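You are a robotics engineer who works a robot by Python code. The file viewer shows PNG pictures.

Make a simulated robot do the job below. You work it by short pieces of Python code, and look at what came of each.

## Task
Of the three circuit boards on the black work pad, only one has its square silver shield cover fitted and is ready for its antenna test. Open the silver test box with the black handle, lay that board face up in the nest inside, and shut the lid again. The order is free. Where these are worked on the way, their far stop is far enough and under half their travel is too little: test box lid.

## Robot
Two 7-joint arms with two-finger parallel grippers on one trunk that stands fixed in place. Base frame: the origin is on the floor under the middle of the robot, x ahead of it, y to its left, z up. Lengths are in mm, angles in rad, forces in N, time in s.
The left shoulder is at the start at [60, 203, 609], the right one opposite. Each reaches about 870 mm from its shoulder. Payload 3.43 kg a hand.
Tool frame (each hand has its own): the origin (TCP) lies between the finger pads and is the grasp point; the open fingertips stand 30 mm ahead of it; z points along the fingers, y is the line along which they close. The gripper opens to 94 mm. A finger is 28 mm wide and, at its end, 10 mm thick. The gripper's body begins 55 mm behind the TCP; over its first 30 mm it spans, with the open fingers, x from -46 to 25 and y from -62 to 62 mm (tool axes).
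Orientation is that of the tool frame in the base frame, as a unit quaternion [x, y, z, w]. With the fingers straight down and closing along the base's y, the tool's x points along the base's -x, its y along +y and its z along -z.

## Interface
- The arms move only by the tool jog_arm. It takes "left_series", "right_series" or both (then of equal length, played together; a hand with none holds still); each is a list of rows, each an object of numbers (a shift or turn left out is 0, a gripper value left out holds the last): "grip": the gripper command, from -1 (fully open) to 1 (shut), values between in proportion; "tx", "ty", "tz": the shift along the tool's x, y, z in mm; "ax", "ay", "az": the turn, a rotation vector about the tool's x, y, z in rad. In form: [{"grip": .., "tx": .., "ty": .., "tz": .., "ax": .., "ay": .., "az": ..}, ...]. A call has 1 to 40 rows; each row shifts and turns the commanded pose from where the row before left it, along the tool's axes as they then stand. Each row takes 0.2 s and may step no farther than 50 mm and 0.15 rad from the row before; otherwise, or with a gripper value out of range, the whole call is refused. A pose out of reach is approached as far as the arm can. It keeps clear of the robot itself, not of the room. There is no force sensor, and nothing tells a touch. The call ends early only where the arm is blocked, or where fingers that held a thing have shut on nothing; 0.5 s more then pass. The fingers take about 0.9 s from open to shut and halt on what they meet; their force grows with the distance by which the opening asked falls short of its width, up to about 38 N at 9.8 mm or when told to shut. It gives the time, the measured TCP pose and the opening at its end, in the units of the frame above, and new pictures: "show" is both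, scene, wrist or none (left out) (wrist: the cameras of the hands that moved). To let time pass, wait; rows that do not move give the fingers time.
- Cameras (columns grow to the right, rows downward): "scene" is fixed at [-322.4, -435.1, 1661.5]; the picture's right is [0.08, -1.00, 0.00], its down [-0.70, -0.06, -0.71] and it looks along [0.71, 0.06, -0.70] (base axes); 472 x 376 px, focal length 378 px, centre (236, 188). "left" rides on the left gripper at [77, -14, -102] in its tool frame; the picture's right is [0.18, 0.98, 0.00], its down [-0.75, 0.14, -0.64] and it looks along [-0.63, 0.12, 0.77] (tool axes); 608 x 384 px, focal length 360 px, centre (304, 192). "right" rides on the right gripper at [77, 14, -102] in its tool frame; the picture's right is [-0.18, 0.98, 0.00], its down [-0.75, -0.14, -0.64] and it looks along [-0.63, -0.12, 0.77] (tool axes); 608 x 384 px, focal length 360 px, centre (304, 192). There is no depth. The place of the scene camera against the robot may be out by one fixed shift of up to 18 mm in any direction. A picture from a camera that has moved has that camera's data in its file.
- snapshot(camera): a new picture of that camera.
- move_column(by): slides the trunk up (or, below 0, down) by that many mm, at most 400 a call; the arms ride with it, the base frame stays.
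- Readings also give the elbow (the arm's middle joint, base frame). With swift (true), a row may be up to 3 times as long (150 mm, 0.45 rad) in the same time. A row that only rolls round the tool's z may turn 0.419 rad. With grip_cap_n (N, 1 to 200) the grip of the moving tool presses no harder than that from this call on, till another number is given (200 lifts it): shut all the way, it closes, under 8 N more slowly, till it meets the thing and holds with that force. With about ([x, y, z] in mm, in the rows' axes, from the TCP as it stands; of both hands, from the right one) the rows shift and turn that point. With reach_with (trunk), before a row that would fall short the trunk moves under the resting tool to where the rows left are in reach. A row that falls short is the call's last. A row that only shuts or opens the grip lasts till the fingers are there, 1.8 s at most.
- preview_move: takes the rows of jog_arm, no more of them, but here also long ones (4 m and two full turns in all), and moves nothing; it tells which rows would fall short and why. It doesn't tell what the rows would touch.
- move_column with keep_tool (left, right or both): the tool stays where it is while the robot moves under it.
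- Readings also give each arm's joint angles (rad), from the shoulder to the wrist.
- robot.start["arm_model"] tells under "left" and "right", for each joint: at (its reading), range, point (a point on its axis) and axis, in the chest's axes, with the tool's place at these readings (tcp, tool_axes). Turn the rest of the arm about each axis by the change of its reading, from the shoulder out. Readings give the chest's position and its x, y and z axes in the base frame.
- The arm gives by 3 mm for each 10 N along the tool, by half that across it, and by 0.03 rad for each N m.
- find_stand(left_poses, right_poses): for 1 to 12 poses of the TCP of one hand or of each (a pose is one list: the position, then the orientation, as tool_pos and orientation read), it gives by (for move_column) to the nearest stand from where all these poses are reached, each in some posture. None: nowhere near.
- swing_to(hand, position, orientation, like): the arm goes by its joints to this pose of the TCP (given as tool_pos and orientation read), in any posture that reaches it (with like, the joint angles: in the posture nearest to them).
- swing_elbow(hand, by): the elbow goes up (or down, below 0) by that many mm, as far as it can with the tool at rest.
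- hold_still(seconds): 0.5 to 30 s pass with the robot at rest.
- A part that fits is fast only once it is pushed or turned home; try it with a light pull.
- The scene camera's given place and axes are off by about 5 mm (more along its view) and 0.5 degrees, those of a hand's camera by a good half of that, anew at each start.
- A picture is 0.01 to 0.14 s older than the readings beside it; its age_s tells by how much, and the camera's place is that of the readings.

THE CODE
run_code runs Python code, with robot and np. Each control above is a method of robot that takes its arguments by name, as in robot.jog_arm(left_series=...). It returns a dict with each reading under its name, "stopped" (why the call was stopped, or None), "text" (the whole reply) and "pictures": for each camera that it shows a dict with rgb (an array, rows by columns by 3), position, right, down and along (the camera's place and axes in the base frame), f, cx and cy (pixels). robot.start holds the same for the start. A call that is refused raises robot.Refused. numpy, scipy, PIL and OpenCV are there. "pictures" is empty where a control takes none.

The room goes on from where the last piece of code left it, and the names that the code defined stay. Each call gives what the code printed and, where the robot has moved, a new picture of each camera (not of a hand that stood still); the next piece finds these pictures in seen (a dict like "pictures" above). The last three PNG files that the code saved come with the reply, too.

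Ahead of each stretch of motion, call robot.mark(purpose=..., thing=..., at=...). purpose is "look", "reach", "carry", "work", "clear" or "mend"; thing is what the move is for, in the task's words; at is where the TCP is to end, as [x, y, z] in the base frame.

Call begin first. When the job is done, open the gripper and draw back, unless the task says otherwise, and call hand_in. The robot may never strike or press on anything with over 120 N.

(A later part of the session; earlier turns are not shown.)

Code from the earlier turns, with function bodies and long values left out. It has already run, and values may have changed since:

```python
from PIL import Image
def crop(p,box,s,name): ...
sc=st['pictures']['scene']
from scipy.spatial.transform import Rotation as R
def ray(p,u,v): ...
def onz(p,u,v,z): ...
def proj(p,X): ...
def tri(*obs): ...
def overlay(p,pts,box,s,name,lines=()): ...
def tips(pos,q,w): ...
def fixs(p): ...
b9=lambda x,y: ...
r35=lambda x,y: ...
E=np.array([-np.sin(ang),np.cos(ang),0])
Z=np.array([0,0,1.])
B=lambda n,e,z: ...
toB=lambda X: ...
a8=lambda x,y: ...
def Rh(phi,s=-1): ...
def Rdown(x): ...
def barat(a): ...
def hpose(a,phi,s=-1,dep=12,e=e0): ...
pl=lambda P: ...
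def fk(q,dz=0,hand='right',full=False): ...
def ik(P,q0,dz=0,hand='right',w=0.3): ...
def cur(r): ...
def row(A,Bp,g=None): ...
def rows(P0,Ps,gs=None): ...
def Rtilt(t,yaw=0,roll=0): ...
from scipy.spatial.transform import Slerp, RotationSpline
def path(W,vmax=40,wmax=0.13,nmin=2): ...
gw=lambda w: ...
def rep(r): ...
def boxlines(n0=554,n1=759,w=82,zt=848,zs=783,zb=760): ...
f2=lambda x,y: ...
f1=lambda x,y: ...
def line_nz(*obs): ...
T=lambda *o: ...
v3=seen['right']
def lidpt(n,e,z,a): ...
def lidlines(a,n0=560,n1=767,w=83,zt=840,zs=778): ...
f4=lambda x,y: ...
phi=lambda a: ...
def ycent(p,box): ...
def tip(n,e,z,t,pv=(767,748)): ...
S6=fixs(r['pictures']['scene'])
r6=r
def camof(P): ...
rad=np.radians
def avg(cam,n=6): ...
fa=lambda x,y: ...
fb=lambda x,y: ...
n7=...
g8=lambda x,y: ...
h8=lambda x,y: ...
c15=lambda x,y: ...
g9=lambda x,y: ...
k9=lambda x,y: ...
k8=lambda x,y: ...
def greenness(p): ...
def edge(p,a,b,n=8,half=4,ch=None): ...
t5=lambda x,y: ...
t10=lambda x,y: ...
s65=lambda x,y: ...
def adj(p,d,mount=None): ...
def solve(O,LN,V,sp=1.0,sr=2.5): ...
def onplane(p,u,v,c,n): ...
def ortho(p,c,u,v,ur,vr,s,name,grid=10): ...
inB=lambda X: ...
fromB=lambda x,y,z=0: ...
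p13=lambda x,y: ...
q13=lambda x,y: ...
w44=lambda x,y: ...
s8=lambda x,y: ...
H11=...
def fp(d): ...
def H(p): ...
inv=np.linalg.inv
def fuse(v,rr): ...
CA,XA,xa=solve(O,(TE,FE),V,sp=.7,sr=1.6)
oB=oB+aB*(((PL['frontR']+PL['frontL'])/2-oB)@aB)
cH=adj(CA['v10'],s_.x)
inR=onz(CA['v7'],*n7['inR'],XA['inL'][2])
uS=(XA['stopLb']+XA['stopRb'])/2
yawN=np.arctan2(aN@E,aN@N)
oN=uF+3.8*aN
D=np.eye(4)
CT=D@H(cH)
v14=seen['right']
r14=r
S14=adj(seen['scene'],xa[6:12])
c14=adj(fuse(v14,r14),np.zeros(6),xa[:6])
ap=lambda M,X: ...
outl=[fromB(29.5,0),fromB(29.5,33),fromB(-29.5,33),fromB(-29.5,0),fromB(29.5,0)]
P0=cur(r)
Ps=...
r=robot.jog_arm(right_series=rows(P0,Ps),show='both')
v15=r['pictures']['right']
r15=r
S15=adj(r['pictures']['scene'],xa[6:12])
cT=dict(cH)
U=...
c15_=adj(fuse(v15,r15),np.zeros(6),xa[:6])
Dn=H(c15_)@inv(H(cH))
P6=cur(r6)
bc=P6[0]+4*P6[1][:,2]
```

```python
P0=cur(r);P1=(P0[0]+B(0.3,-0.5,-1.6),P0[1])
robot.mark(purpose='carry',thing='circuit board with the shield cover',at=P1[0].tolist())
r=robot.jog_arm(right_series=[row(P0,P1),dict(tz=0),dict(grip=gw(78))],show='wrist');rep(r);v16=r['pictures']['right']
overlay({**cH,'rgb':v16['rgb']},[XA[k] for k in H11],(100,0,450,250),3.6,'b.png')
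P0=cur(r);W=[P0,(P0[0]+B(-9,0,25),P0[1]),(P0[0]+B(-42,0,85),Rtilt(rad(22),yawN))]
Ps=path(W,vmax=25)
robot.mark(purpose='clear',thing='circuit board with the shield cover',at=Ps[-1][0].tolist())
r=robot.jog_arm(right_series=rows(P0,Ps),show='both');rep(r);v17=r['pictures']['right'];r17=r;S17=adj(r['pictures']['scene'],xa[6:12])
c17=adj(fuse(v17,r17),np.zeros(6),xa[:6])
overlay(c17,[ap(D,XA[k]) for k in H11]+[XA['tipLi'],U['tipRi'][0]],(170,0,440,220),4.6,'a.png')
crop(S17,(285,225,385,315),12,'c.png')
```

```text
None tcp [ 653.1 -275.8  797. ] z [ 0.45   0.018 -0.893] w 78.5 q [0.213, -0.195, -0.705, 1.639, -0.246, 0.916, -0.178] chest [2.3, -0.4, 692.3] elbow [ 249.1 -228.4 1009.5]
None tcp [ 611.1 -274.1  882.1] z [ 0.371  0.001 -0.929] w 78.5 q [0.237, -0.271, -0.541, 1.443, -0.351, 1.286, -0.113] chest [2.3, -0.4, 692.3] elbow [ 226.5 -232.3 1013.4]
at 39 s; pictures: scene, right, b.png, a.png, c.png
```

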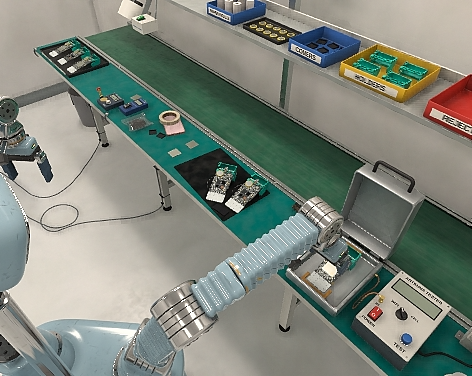

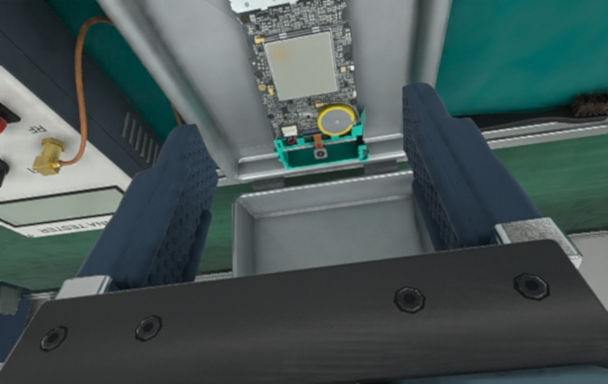

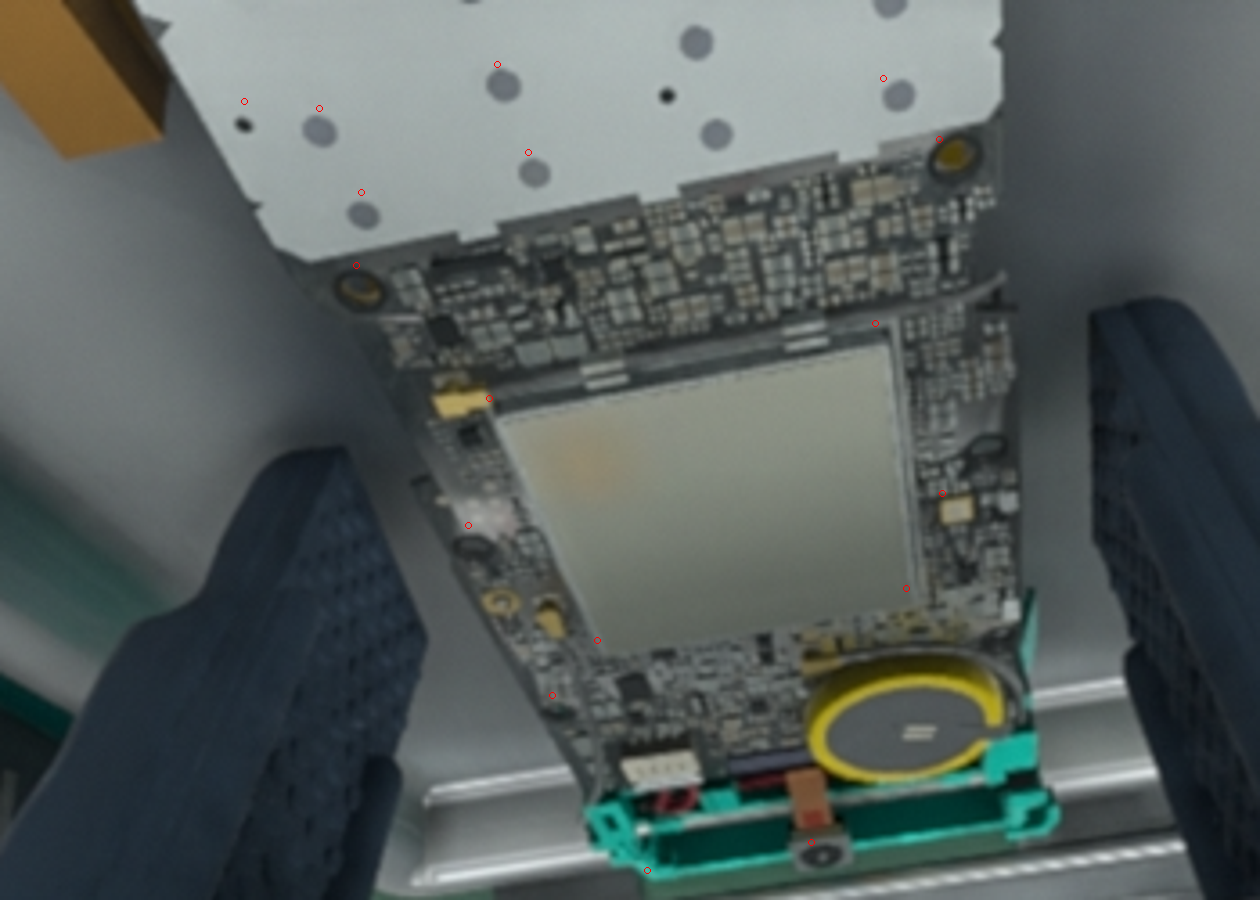

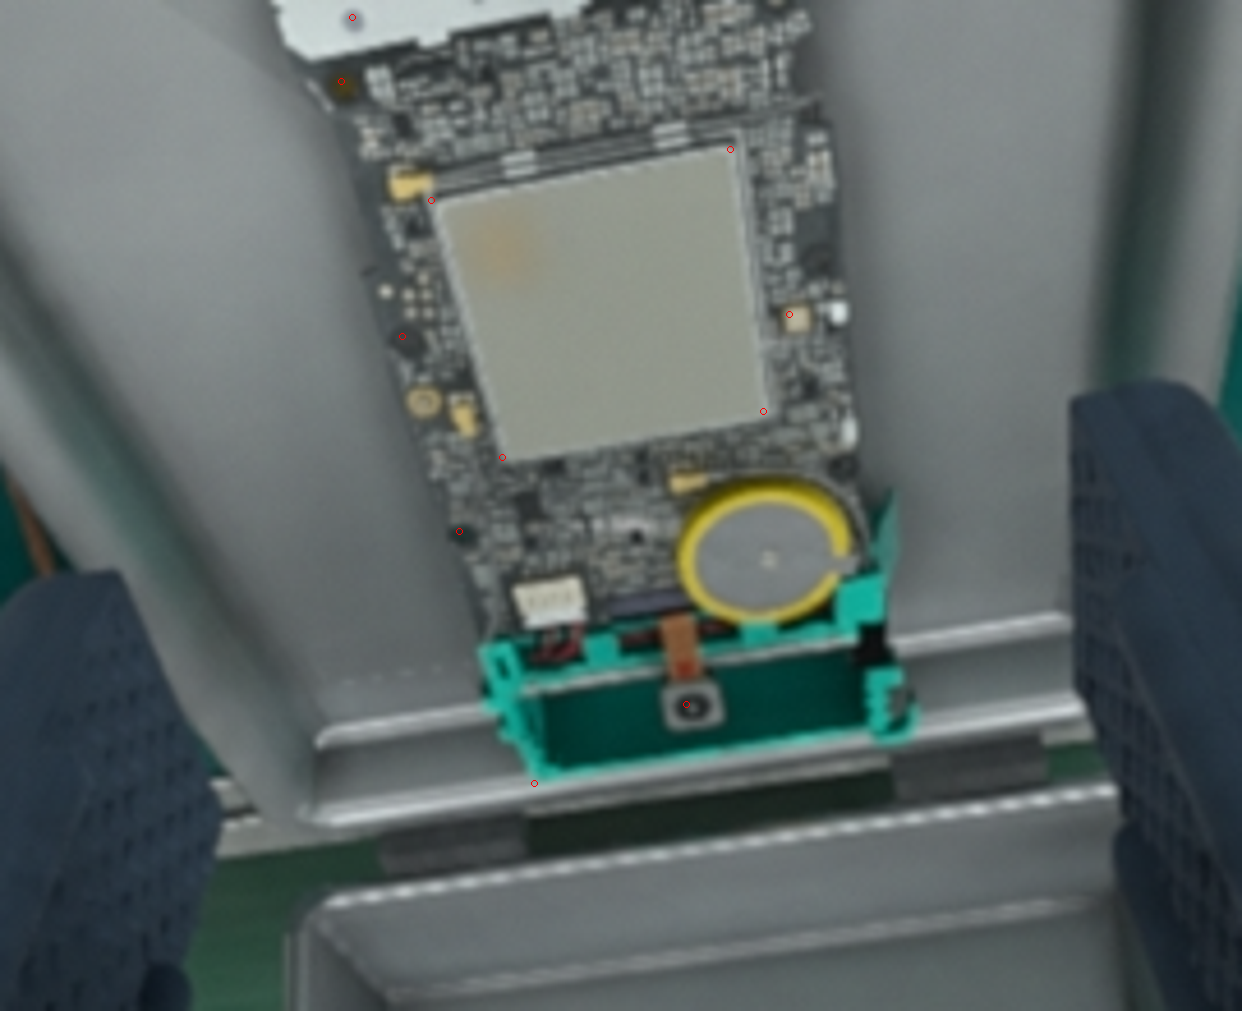

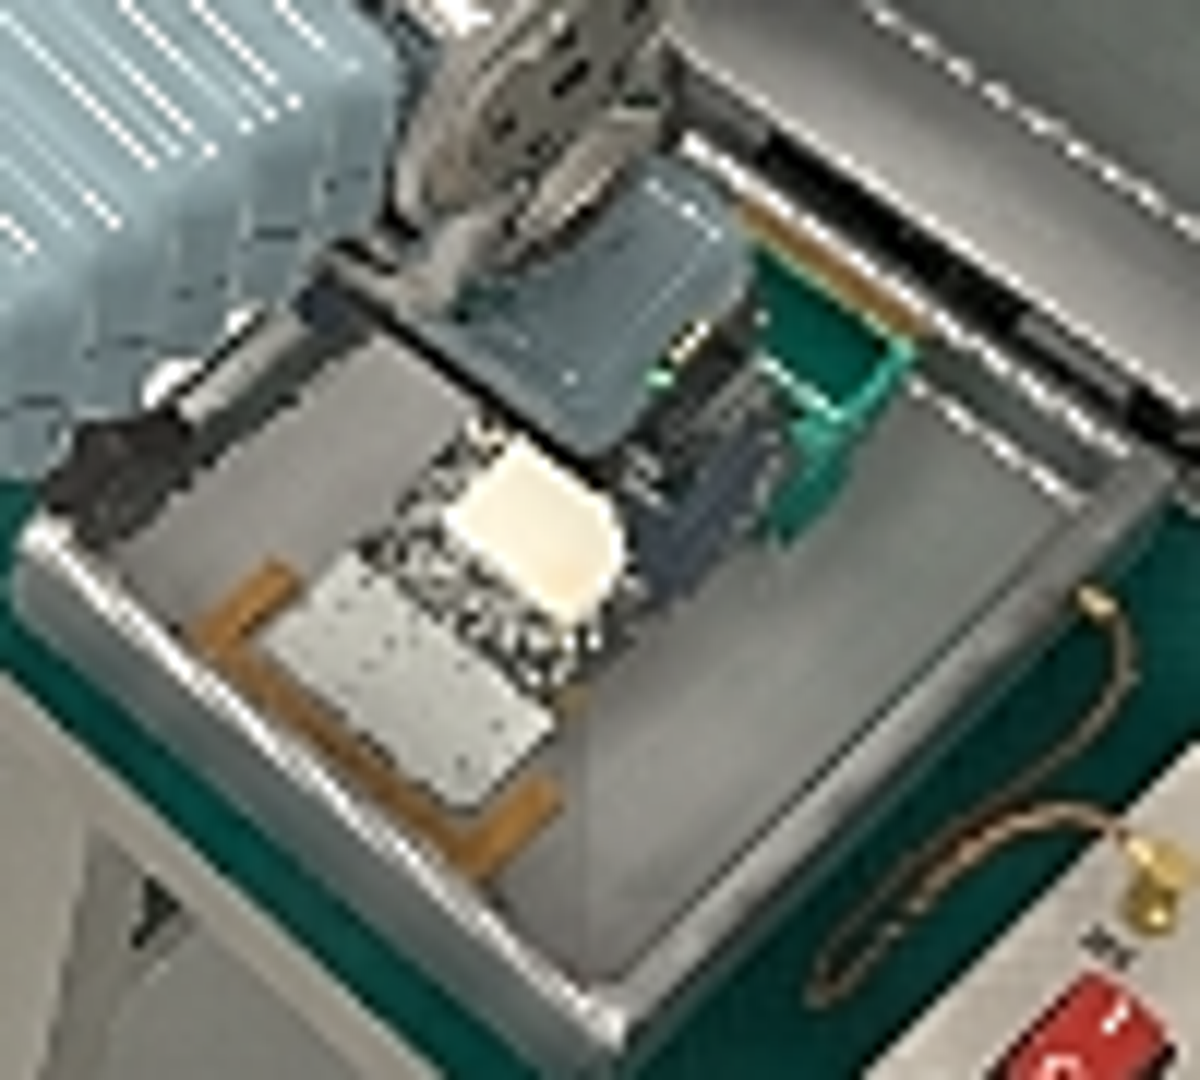

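```python
print('bar closed',line_nz((CA['v2'],*f2(552,5)),(CA['v2'],*f2(655,560)),(CA['v1'],*f1(480,330)),(CA['v1'],*f1(800,495)),(CA['rc'],*r35(300,478)),(CA['rc'],*r35(690,636))))
z17=lambda x,y:(170+x/4.6,y/4.6)
print('knuckle',T((CA['v7'],*fb(172,428)),(CA['v13'],*q13(545,640)),(c17,*z17(381,852))),T((CA['v7'],*fb(353,410)),(CA['v13'],*q13(727,618)),(c17,*z17(528,837))))
P0=cur(r);Ry=R.from_rotvec(Z*rad(1.0)).as_matrix();RH=Ry@Rh(rad(20));barO=bc+0.8*Z+1*E
G=(barO-10*RH[:,2],RH);W1=(barO-58*RH[:,2],RH)
mid=(B(700,-274,1018),Slerp([0,1],R.from_matrix([P0[1],RH]))(0.75).as_matrix())
Ps=path([P0,mid,W1],vmax=32);rw=rows(P0,Ps,np.interp(np.arange(len(Ps)),[0,len(Ps)-5],[gw(75),gw(30)]))
pv=robot.preview_move(right_series=rows(P0,Ps+[G]))['text'];print(len(rw),pv)
if 'every row' in pv:
    robot.mark(purpose='reach',thing='black handle of the test box lid',at=G[0].tolist())
    r=robot.jog_arm(right_series=rw,show='wrist');rep(r);print(toB(W1[0]))
    v18=r['pictures']['right'];c18=adj(fuse(v18,r),np.zeros(6),xa[:6])
    overlay(c18,[],(160,0,520,280),3.3,'a.png',[[barO-45*E,barO+45*E]])
```

```text
bar closed (array([521.3, 815.6]), array([ 0.1,  0.1, -0. ,  0.4, -0.7,  0.1]))
knuckle (array([ 778. , -340.3,  781.6]), [0.4, 0.1, 0.3]) (array([ 781.5, -311.5,  780.1]), [0.9, 0.8, 0.4])
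15 every row is in reach
None tcp [ 774.5 -276.6 1053.7] z [ 0.941  0.017 -0.339] w 30.3 q [-0.599, -0.138, -1.316, 1.028, -0.182, 0.667, -1.803] chest [2.4, -0.5, 692.3] elbow [ 292.  -228.5  995.5]
[ 775.9 -275.5 1052.5]
at 43 s; pictures: scene, right, a.png
```

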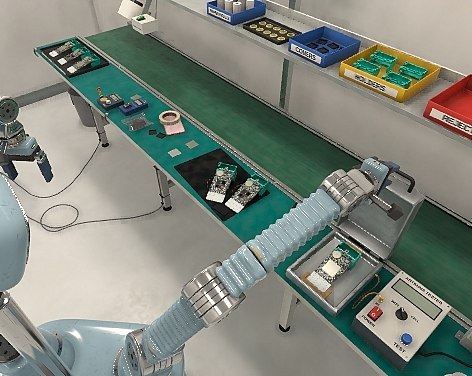

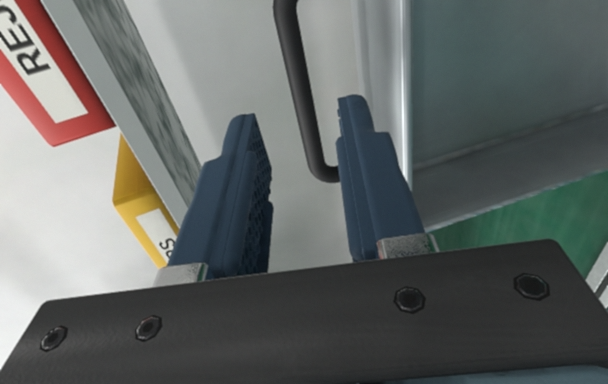

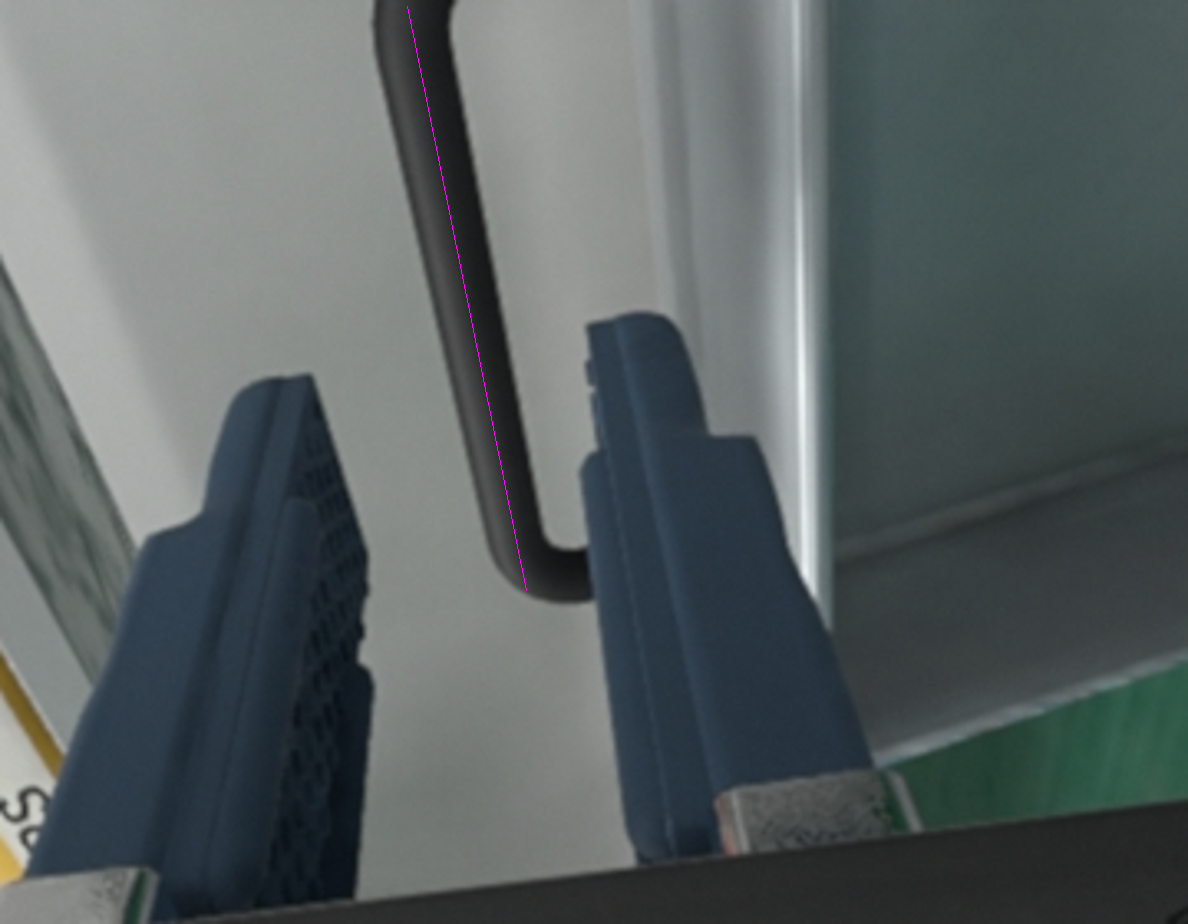

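```python
crop(seen['scene'],(285,225,385,315),11,'c.png')
hinge=np.array([778,780.]);bar0=np.array([522.3,815.]);piv=B(778,-275.5,0)
def cpose(a,ph=20,dep=10):
    P=hpose(a,ph,dep=dep,e=-275.5);return piv+Ry@(P[0]-piv),Ry@P[1]
print(toB(cpose(93.9)[0]),toB(G[0]))
P0=cur(r);Ps=path([P0,G],vmax=20)
pv=robot.preview_move(right_series=rows(P0,Ps+[cpose(a) for a in range(90,-1,-5)]+[cpose(0,dep=70)]))['text'];print(pv)
if 'every row' in pv:
    robot.mark(purpose='reach',thing='black handle of the test box lid',at=G[0].tolist())
    r=robot.jog_arm(right_series=rows(P0,Ps)+[dict(grip=1)],grip_cap_n=10);rep(r)
    print(robot.preview_move(right_series=rows(cur(r),[cpose(a,20+4*(1-a/94)) for a in range(90,-1,-5)]))['text'])
```

```text
[ 820.9 -274.8 1036.1] [ 821.  -274.8 1036.1]
every row is in reach
None tcp [ 822.4 -273.9 1034.5] z [ 0.94   0.018 -0.339] w 9.8 q [-1.372, -0.251, -1.906, 0.864, -0.45, 0.707, -1.681] chest [2.4, -0.5, 692.3] elbow [ 342.1 -239.3  967.6]
every row is in reach
at 46 s; pictures: scene, right, c.png
```

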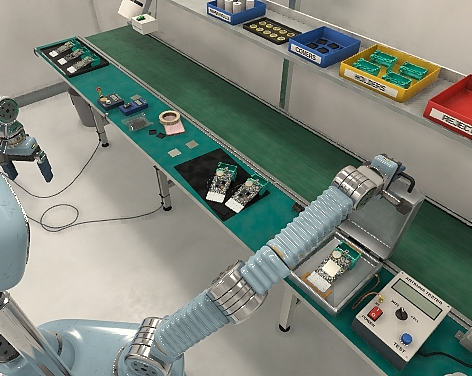

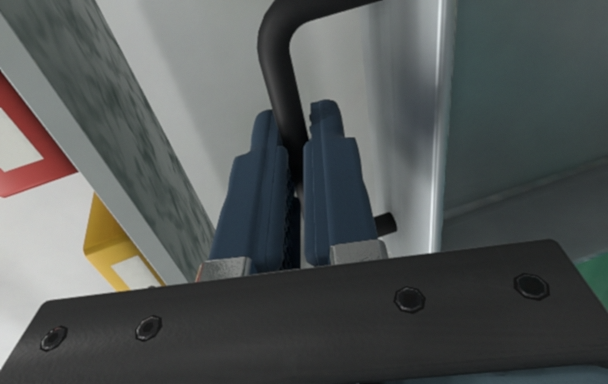

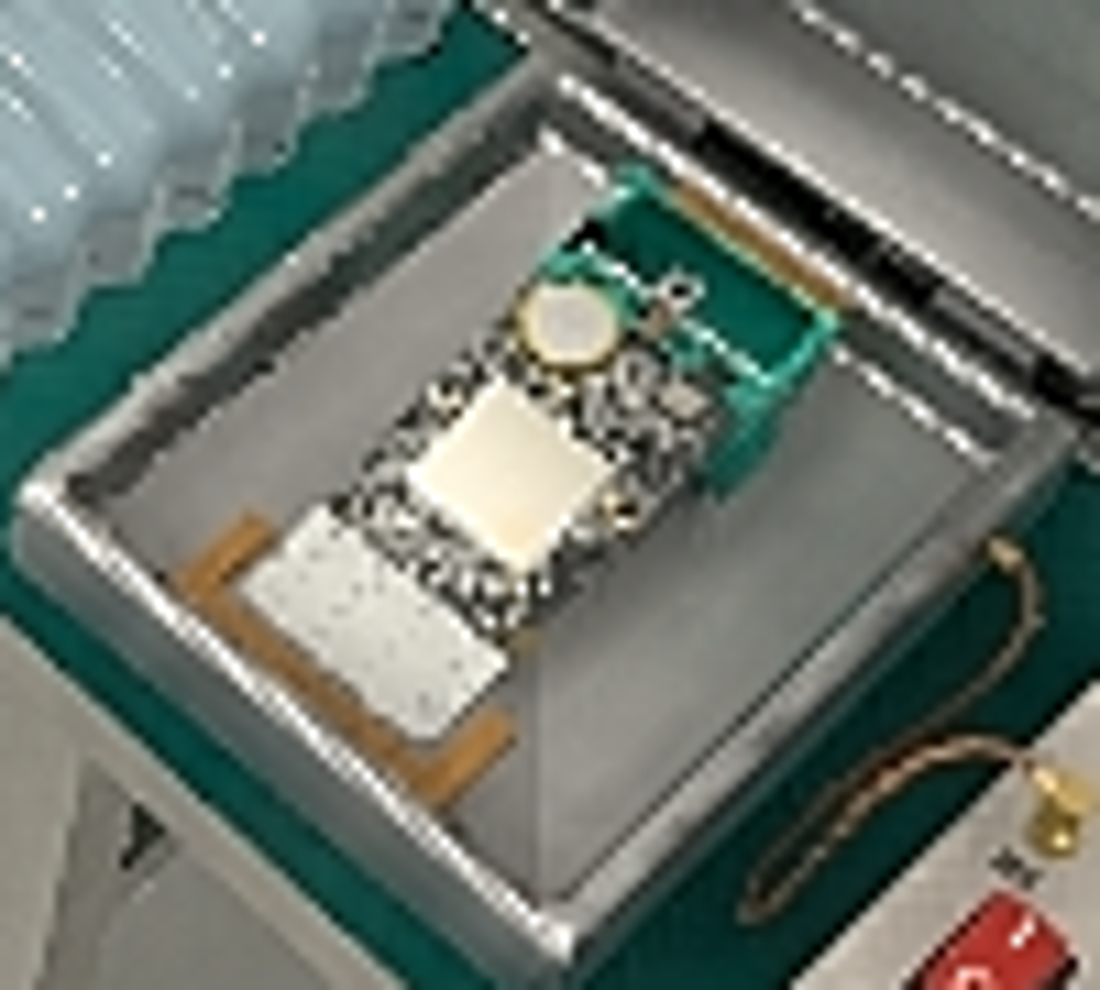

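```python
angs=[93,91,88,84.5,80.5,76,71.5,67,62,57,52,47,42,37,32,27,22.5,18.5,15,12.5,11]
Ps=[cpose(a,20+3*(1-a/94)) for a in angs]
robot.mark(purpose='work',thing='test box lid',at=cpose(0,23)[0].tolist())
r=robot.jog_arm(right_series=rows(cur(r),Ps),show='both');rep(r);print(toB(Ps[-1][0]))
crop(r['pictures']['scene'],(270,195,400,325),8,'c.png')
```

```text
None tcp [ 523.1 -278.8  869.3] z [ 0.926  0.023 -0.378] w 9.8 q [0.346, -0.946, -0.454, 2.267, -0.744, 0.346, -1.457] chest [0.1, 0.5, 692.6] elbow [  13.  -282.8  932.6]
[ 524.5 -279.9  867. ]
at 51 s; pictures: scene, right, c.png
```

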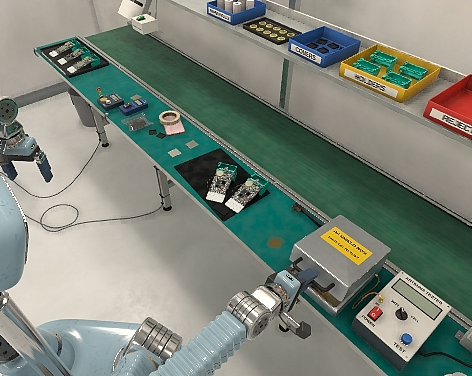

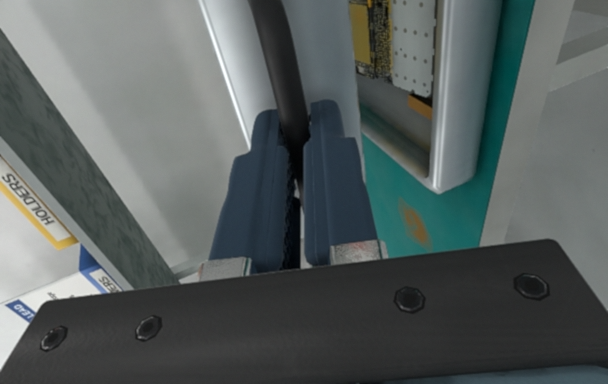

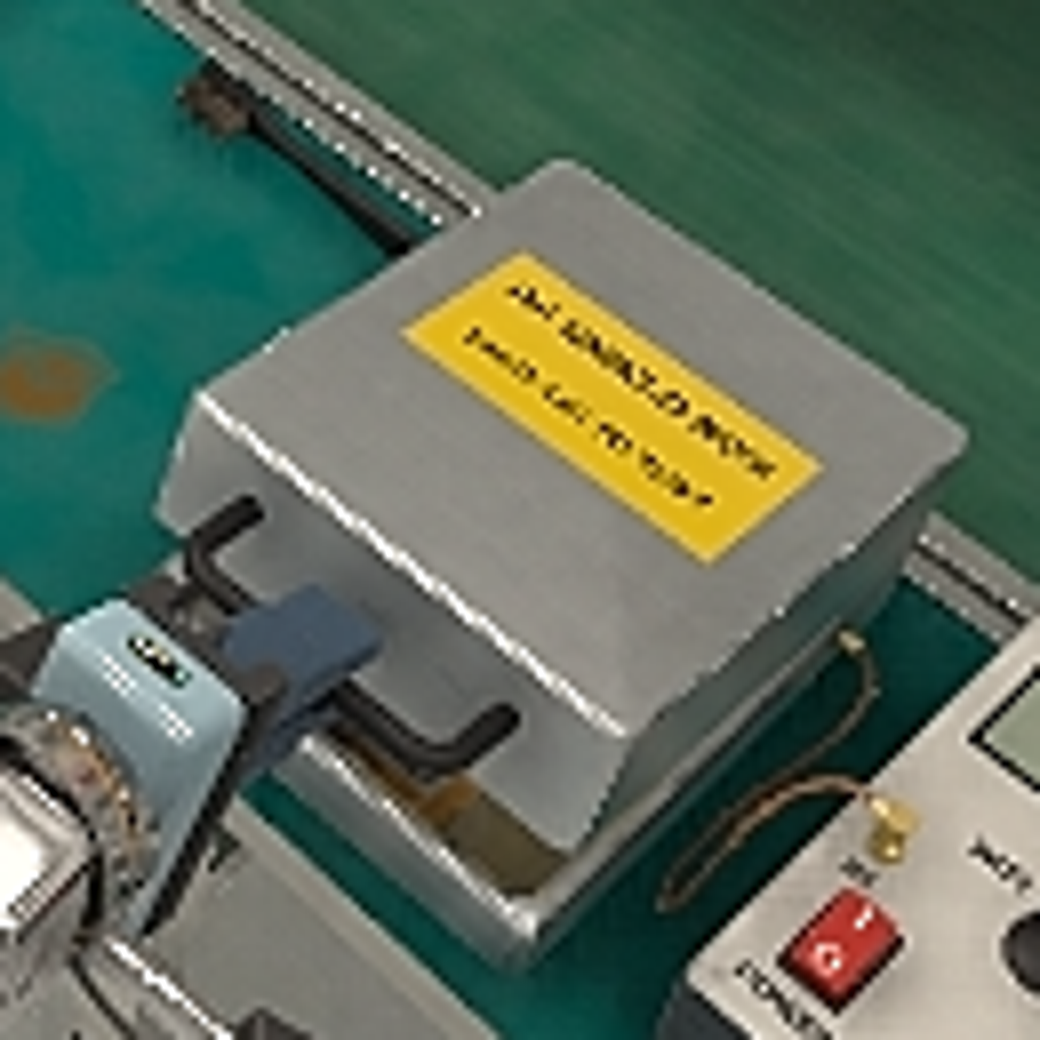

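```python
Ps=[cpose(a,23,dep=11) for a in(9.8,8,6,4.2,2.7,1.5,0.6,0,-0.3)]
robot.mark(purpose='work',thing='test box lid',at=Ps[-1][0].tolist())
r=robot.jog_arm(right_series=rows(cur(r),Ps),show='both');rep(r);print(toB(Ps[-1][0]))
im=Image.new('RGB',(1200,750))
for i,v in enumerate((v3,r['pictures']['right'])):
    im.paste(Image.fromarray(v['rgb']).crop((220,0,420,250)).resize((600,750),Image.BICUBIC),(600*i,0))
im.save('a.png')
crop(r['pictures']['scene'],(270,205,400,325),9,'c.png')
```

```text
None tcp [ 512.6 -280.5  821. ] z [ 0.918  0.018 -0.396] w 9.8 q [0.394, -0.958, -0.538, 2.395, -0.798, 0.225, -1.459] chest [0.4, 0.6, 692.7] elbow [   6.9 -277.5  932.9]
[ 512.  -280.1  818. ]
at 53 s; pictures: scene, right, a.png, c.png
```

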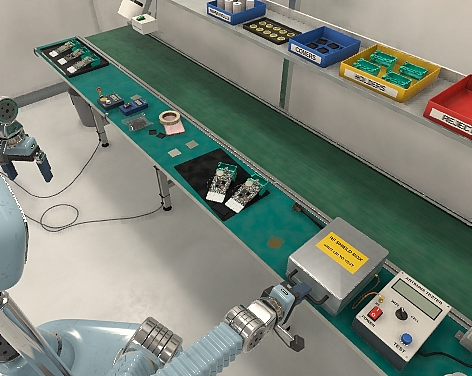

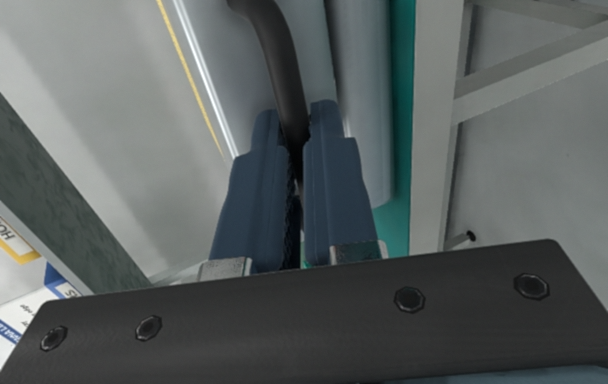

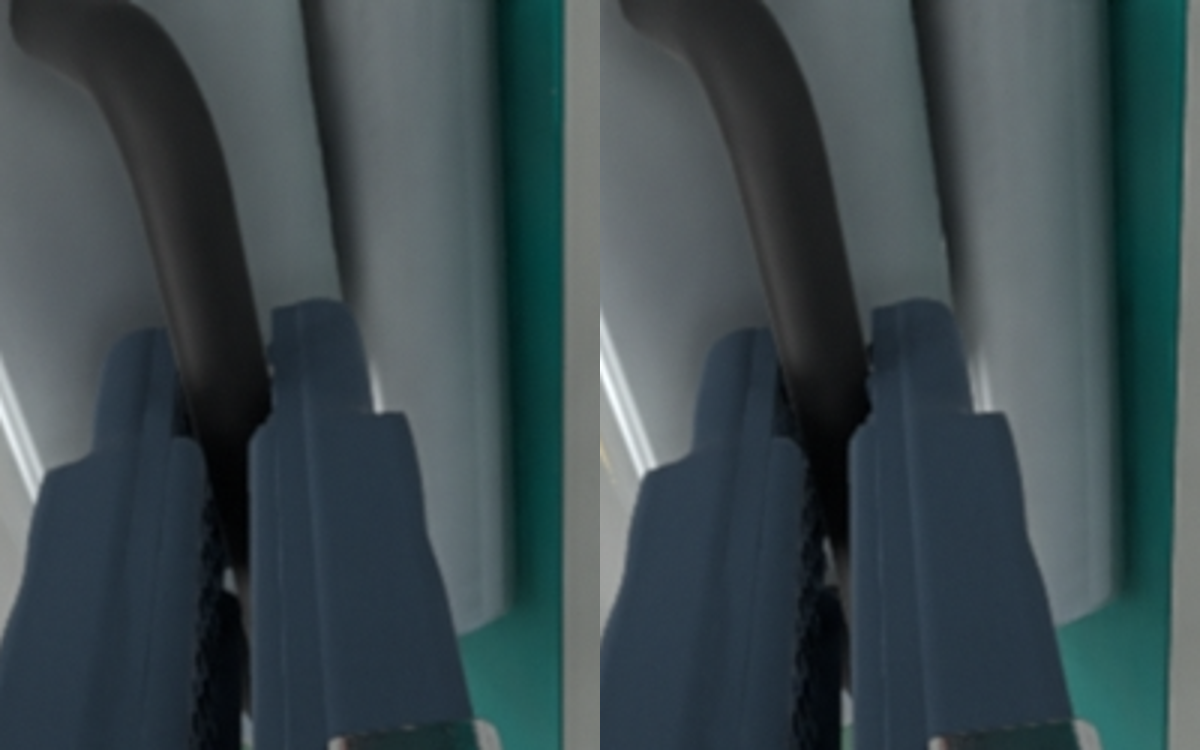

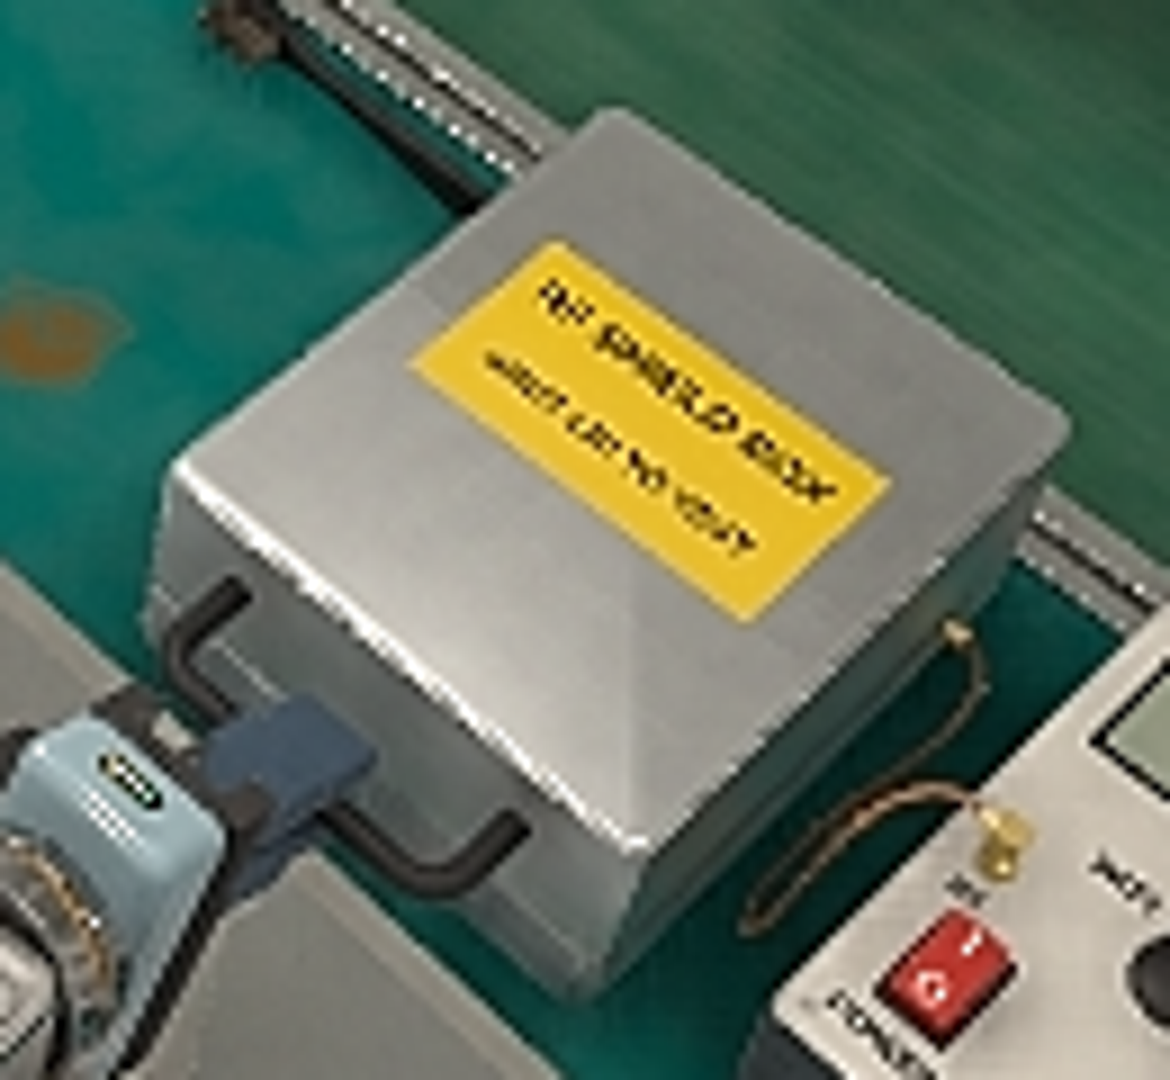

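```python
P0=cur(r);W=[P0,(P0[0]-45*P0[1][:,2],P0[1]),(B(425,-283,895),Ry@Rh(rad(35)))]
Ps=path(W,vmax=26);gs=[gw(30)]*3+list(np.linspace(gw(48),-1,len(Ps)-3))
rw=[dict(grip=gw(30))]+rows(P0,Ps,gs)
pv=robot.preview_move(right_series=rw)['text'];print(len(rw),pv)
if 'every row' in pv:
    robot.mark(purpose='clear',thing='test box lid',at=W[-1][0].tolist())
    r=robot.jog_arm(right_series=rw,show='both');rep(r)
    Sf=r['pictures']['scene'];cf=adj(fuse(r['pictures']['right'],r),np.zeros(6),xa[:6])
    overlay(cf,[],(150,0,450,260),4,'a.png',[[piv+Ry@(B(521.8,-275.5+e,815.5)-piv) for e in(-45,45)]])
    d=np.abs(Sf['rgb'].astype(int)-sc['rgb'].astype(int)).clip(0,85)*3
    Image.fromarray(d.astype(np.uint8)).resize((1180,940)).save('b.png')
```

```text
7 every row is in reach
None tcp [ 422.8 -284.9  892. ] z [ 0.82   0.003 -0.572] w 94.0 q [0.403, -1.141, -0.276, 2.173, -0.574, 0.885, -1.573] chest [-0.2, 0.1, 692.7] elbow [ -39.7 -267.5  893.7]
at 55 s; pictures: scene, right, a.png, b.png
```

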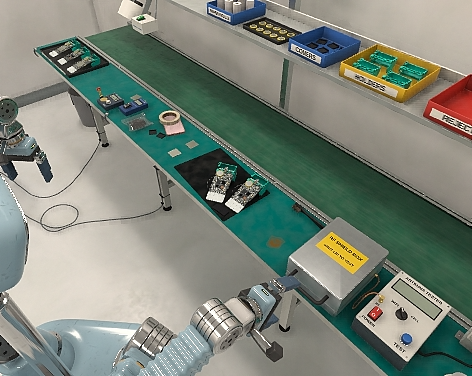

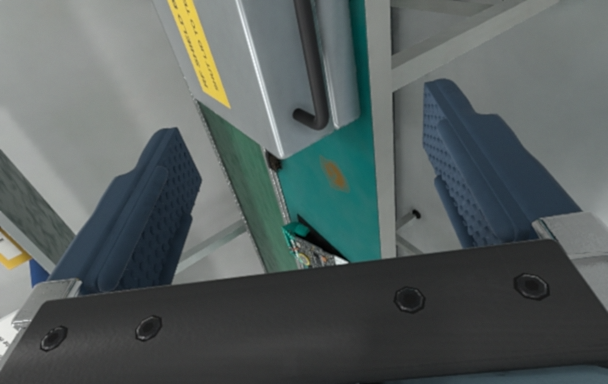

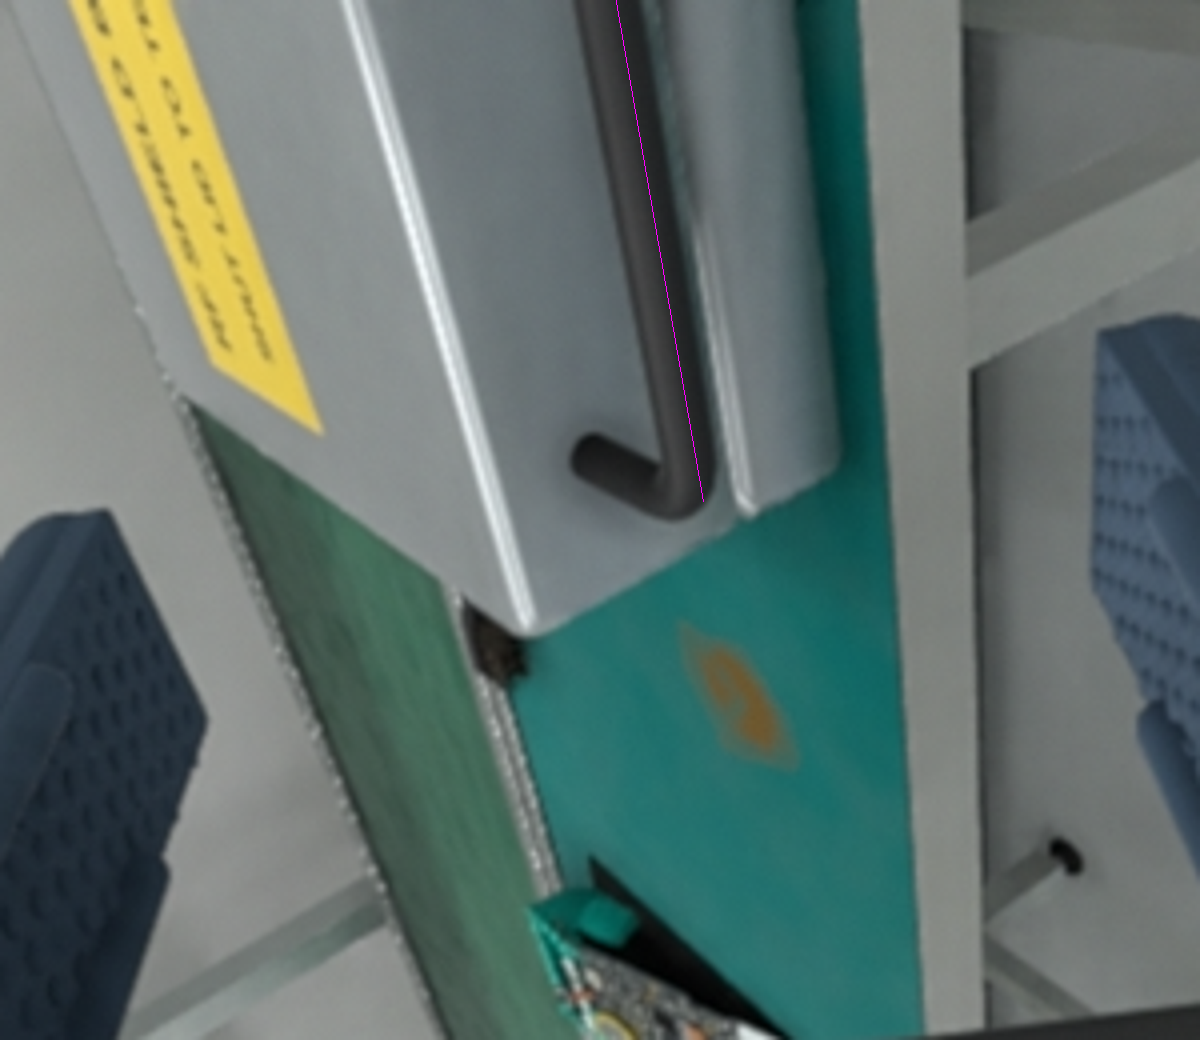

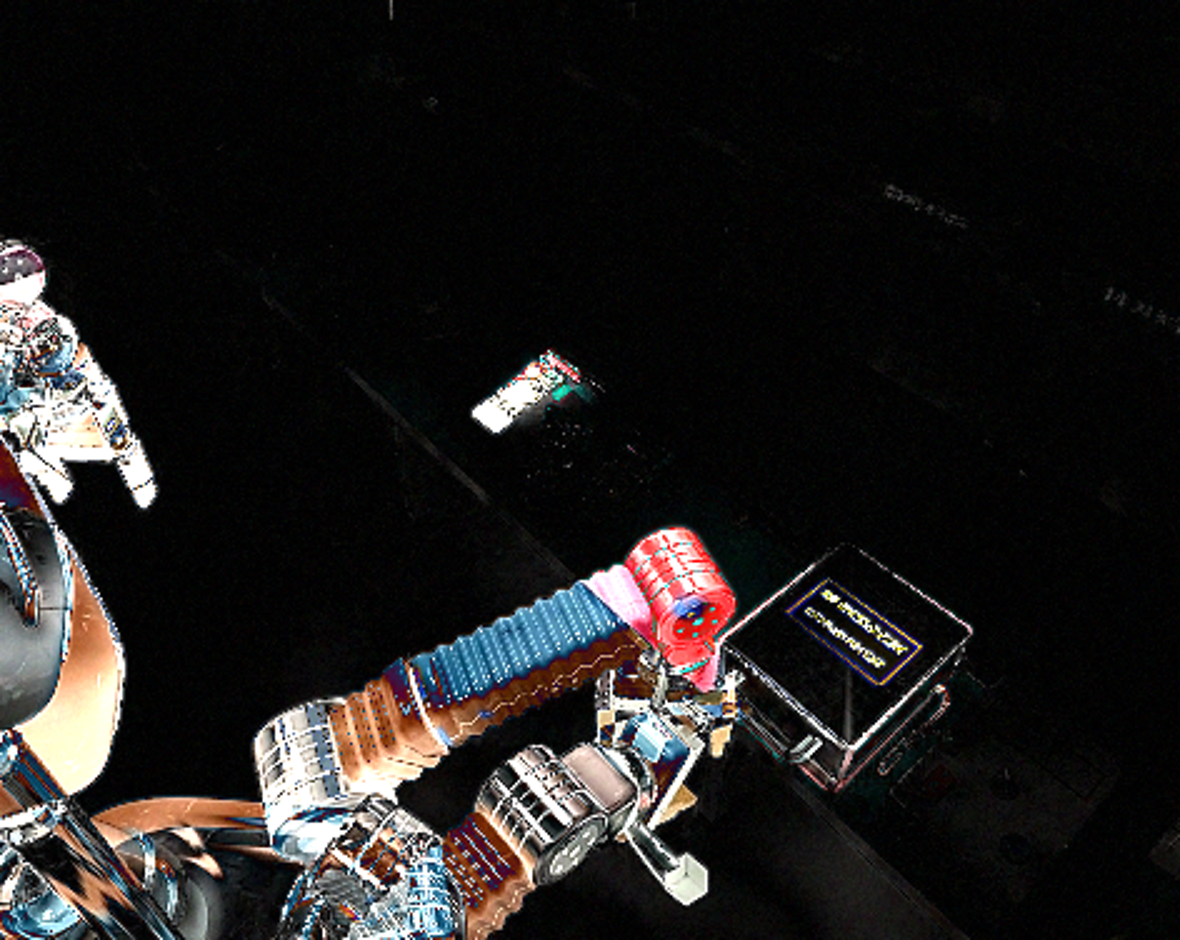

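Request:
hand_in()

```text
Handed in.
```

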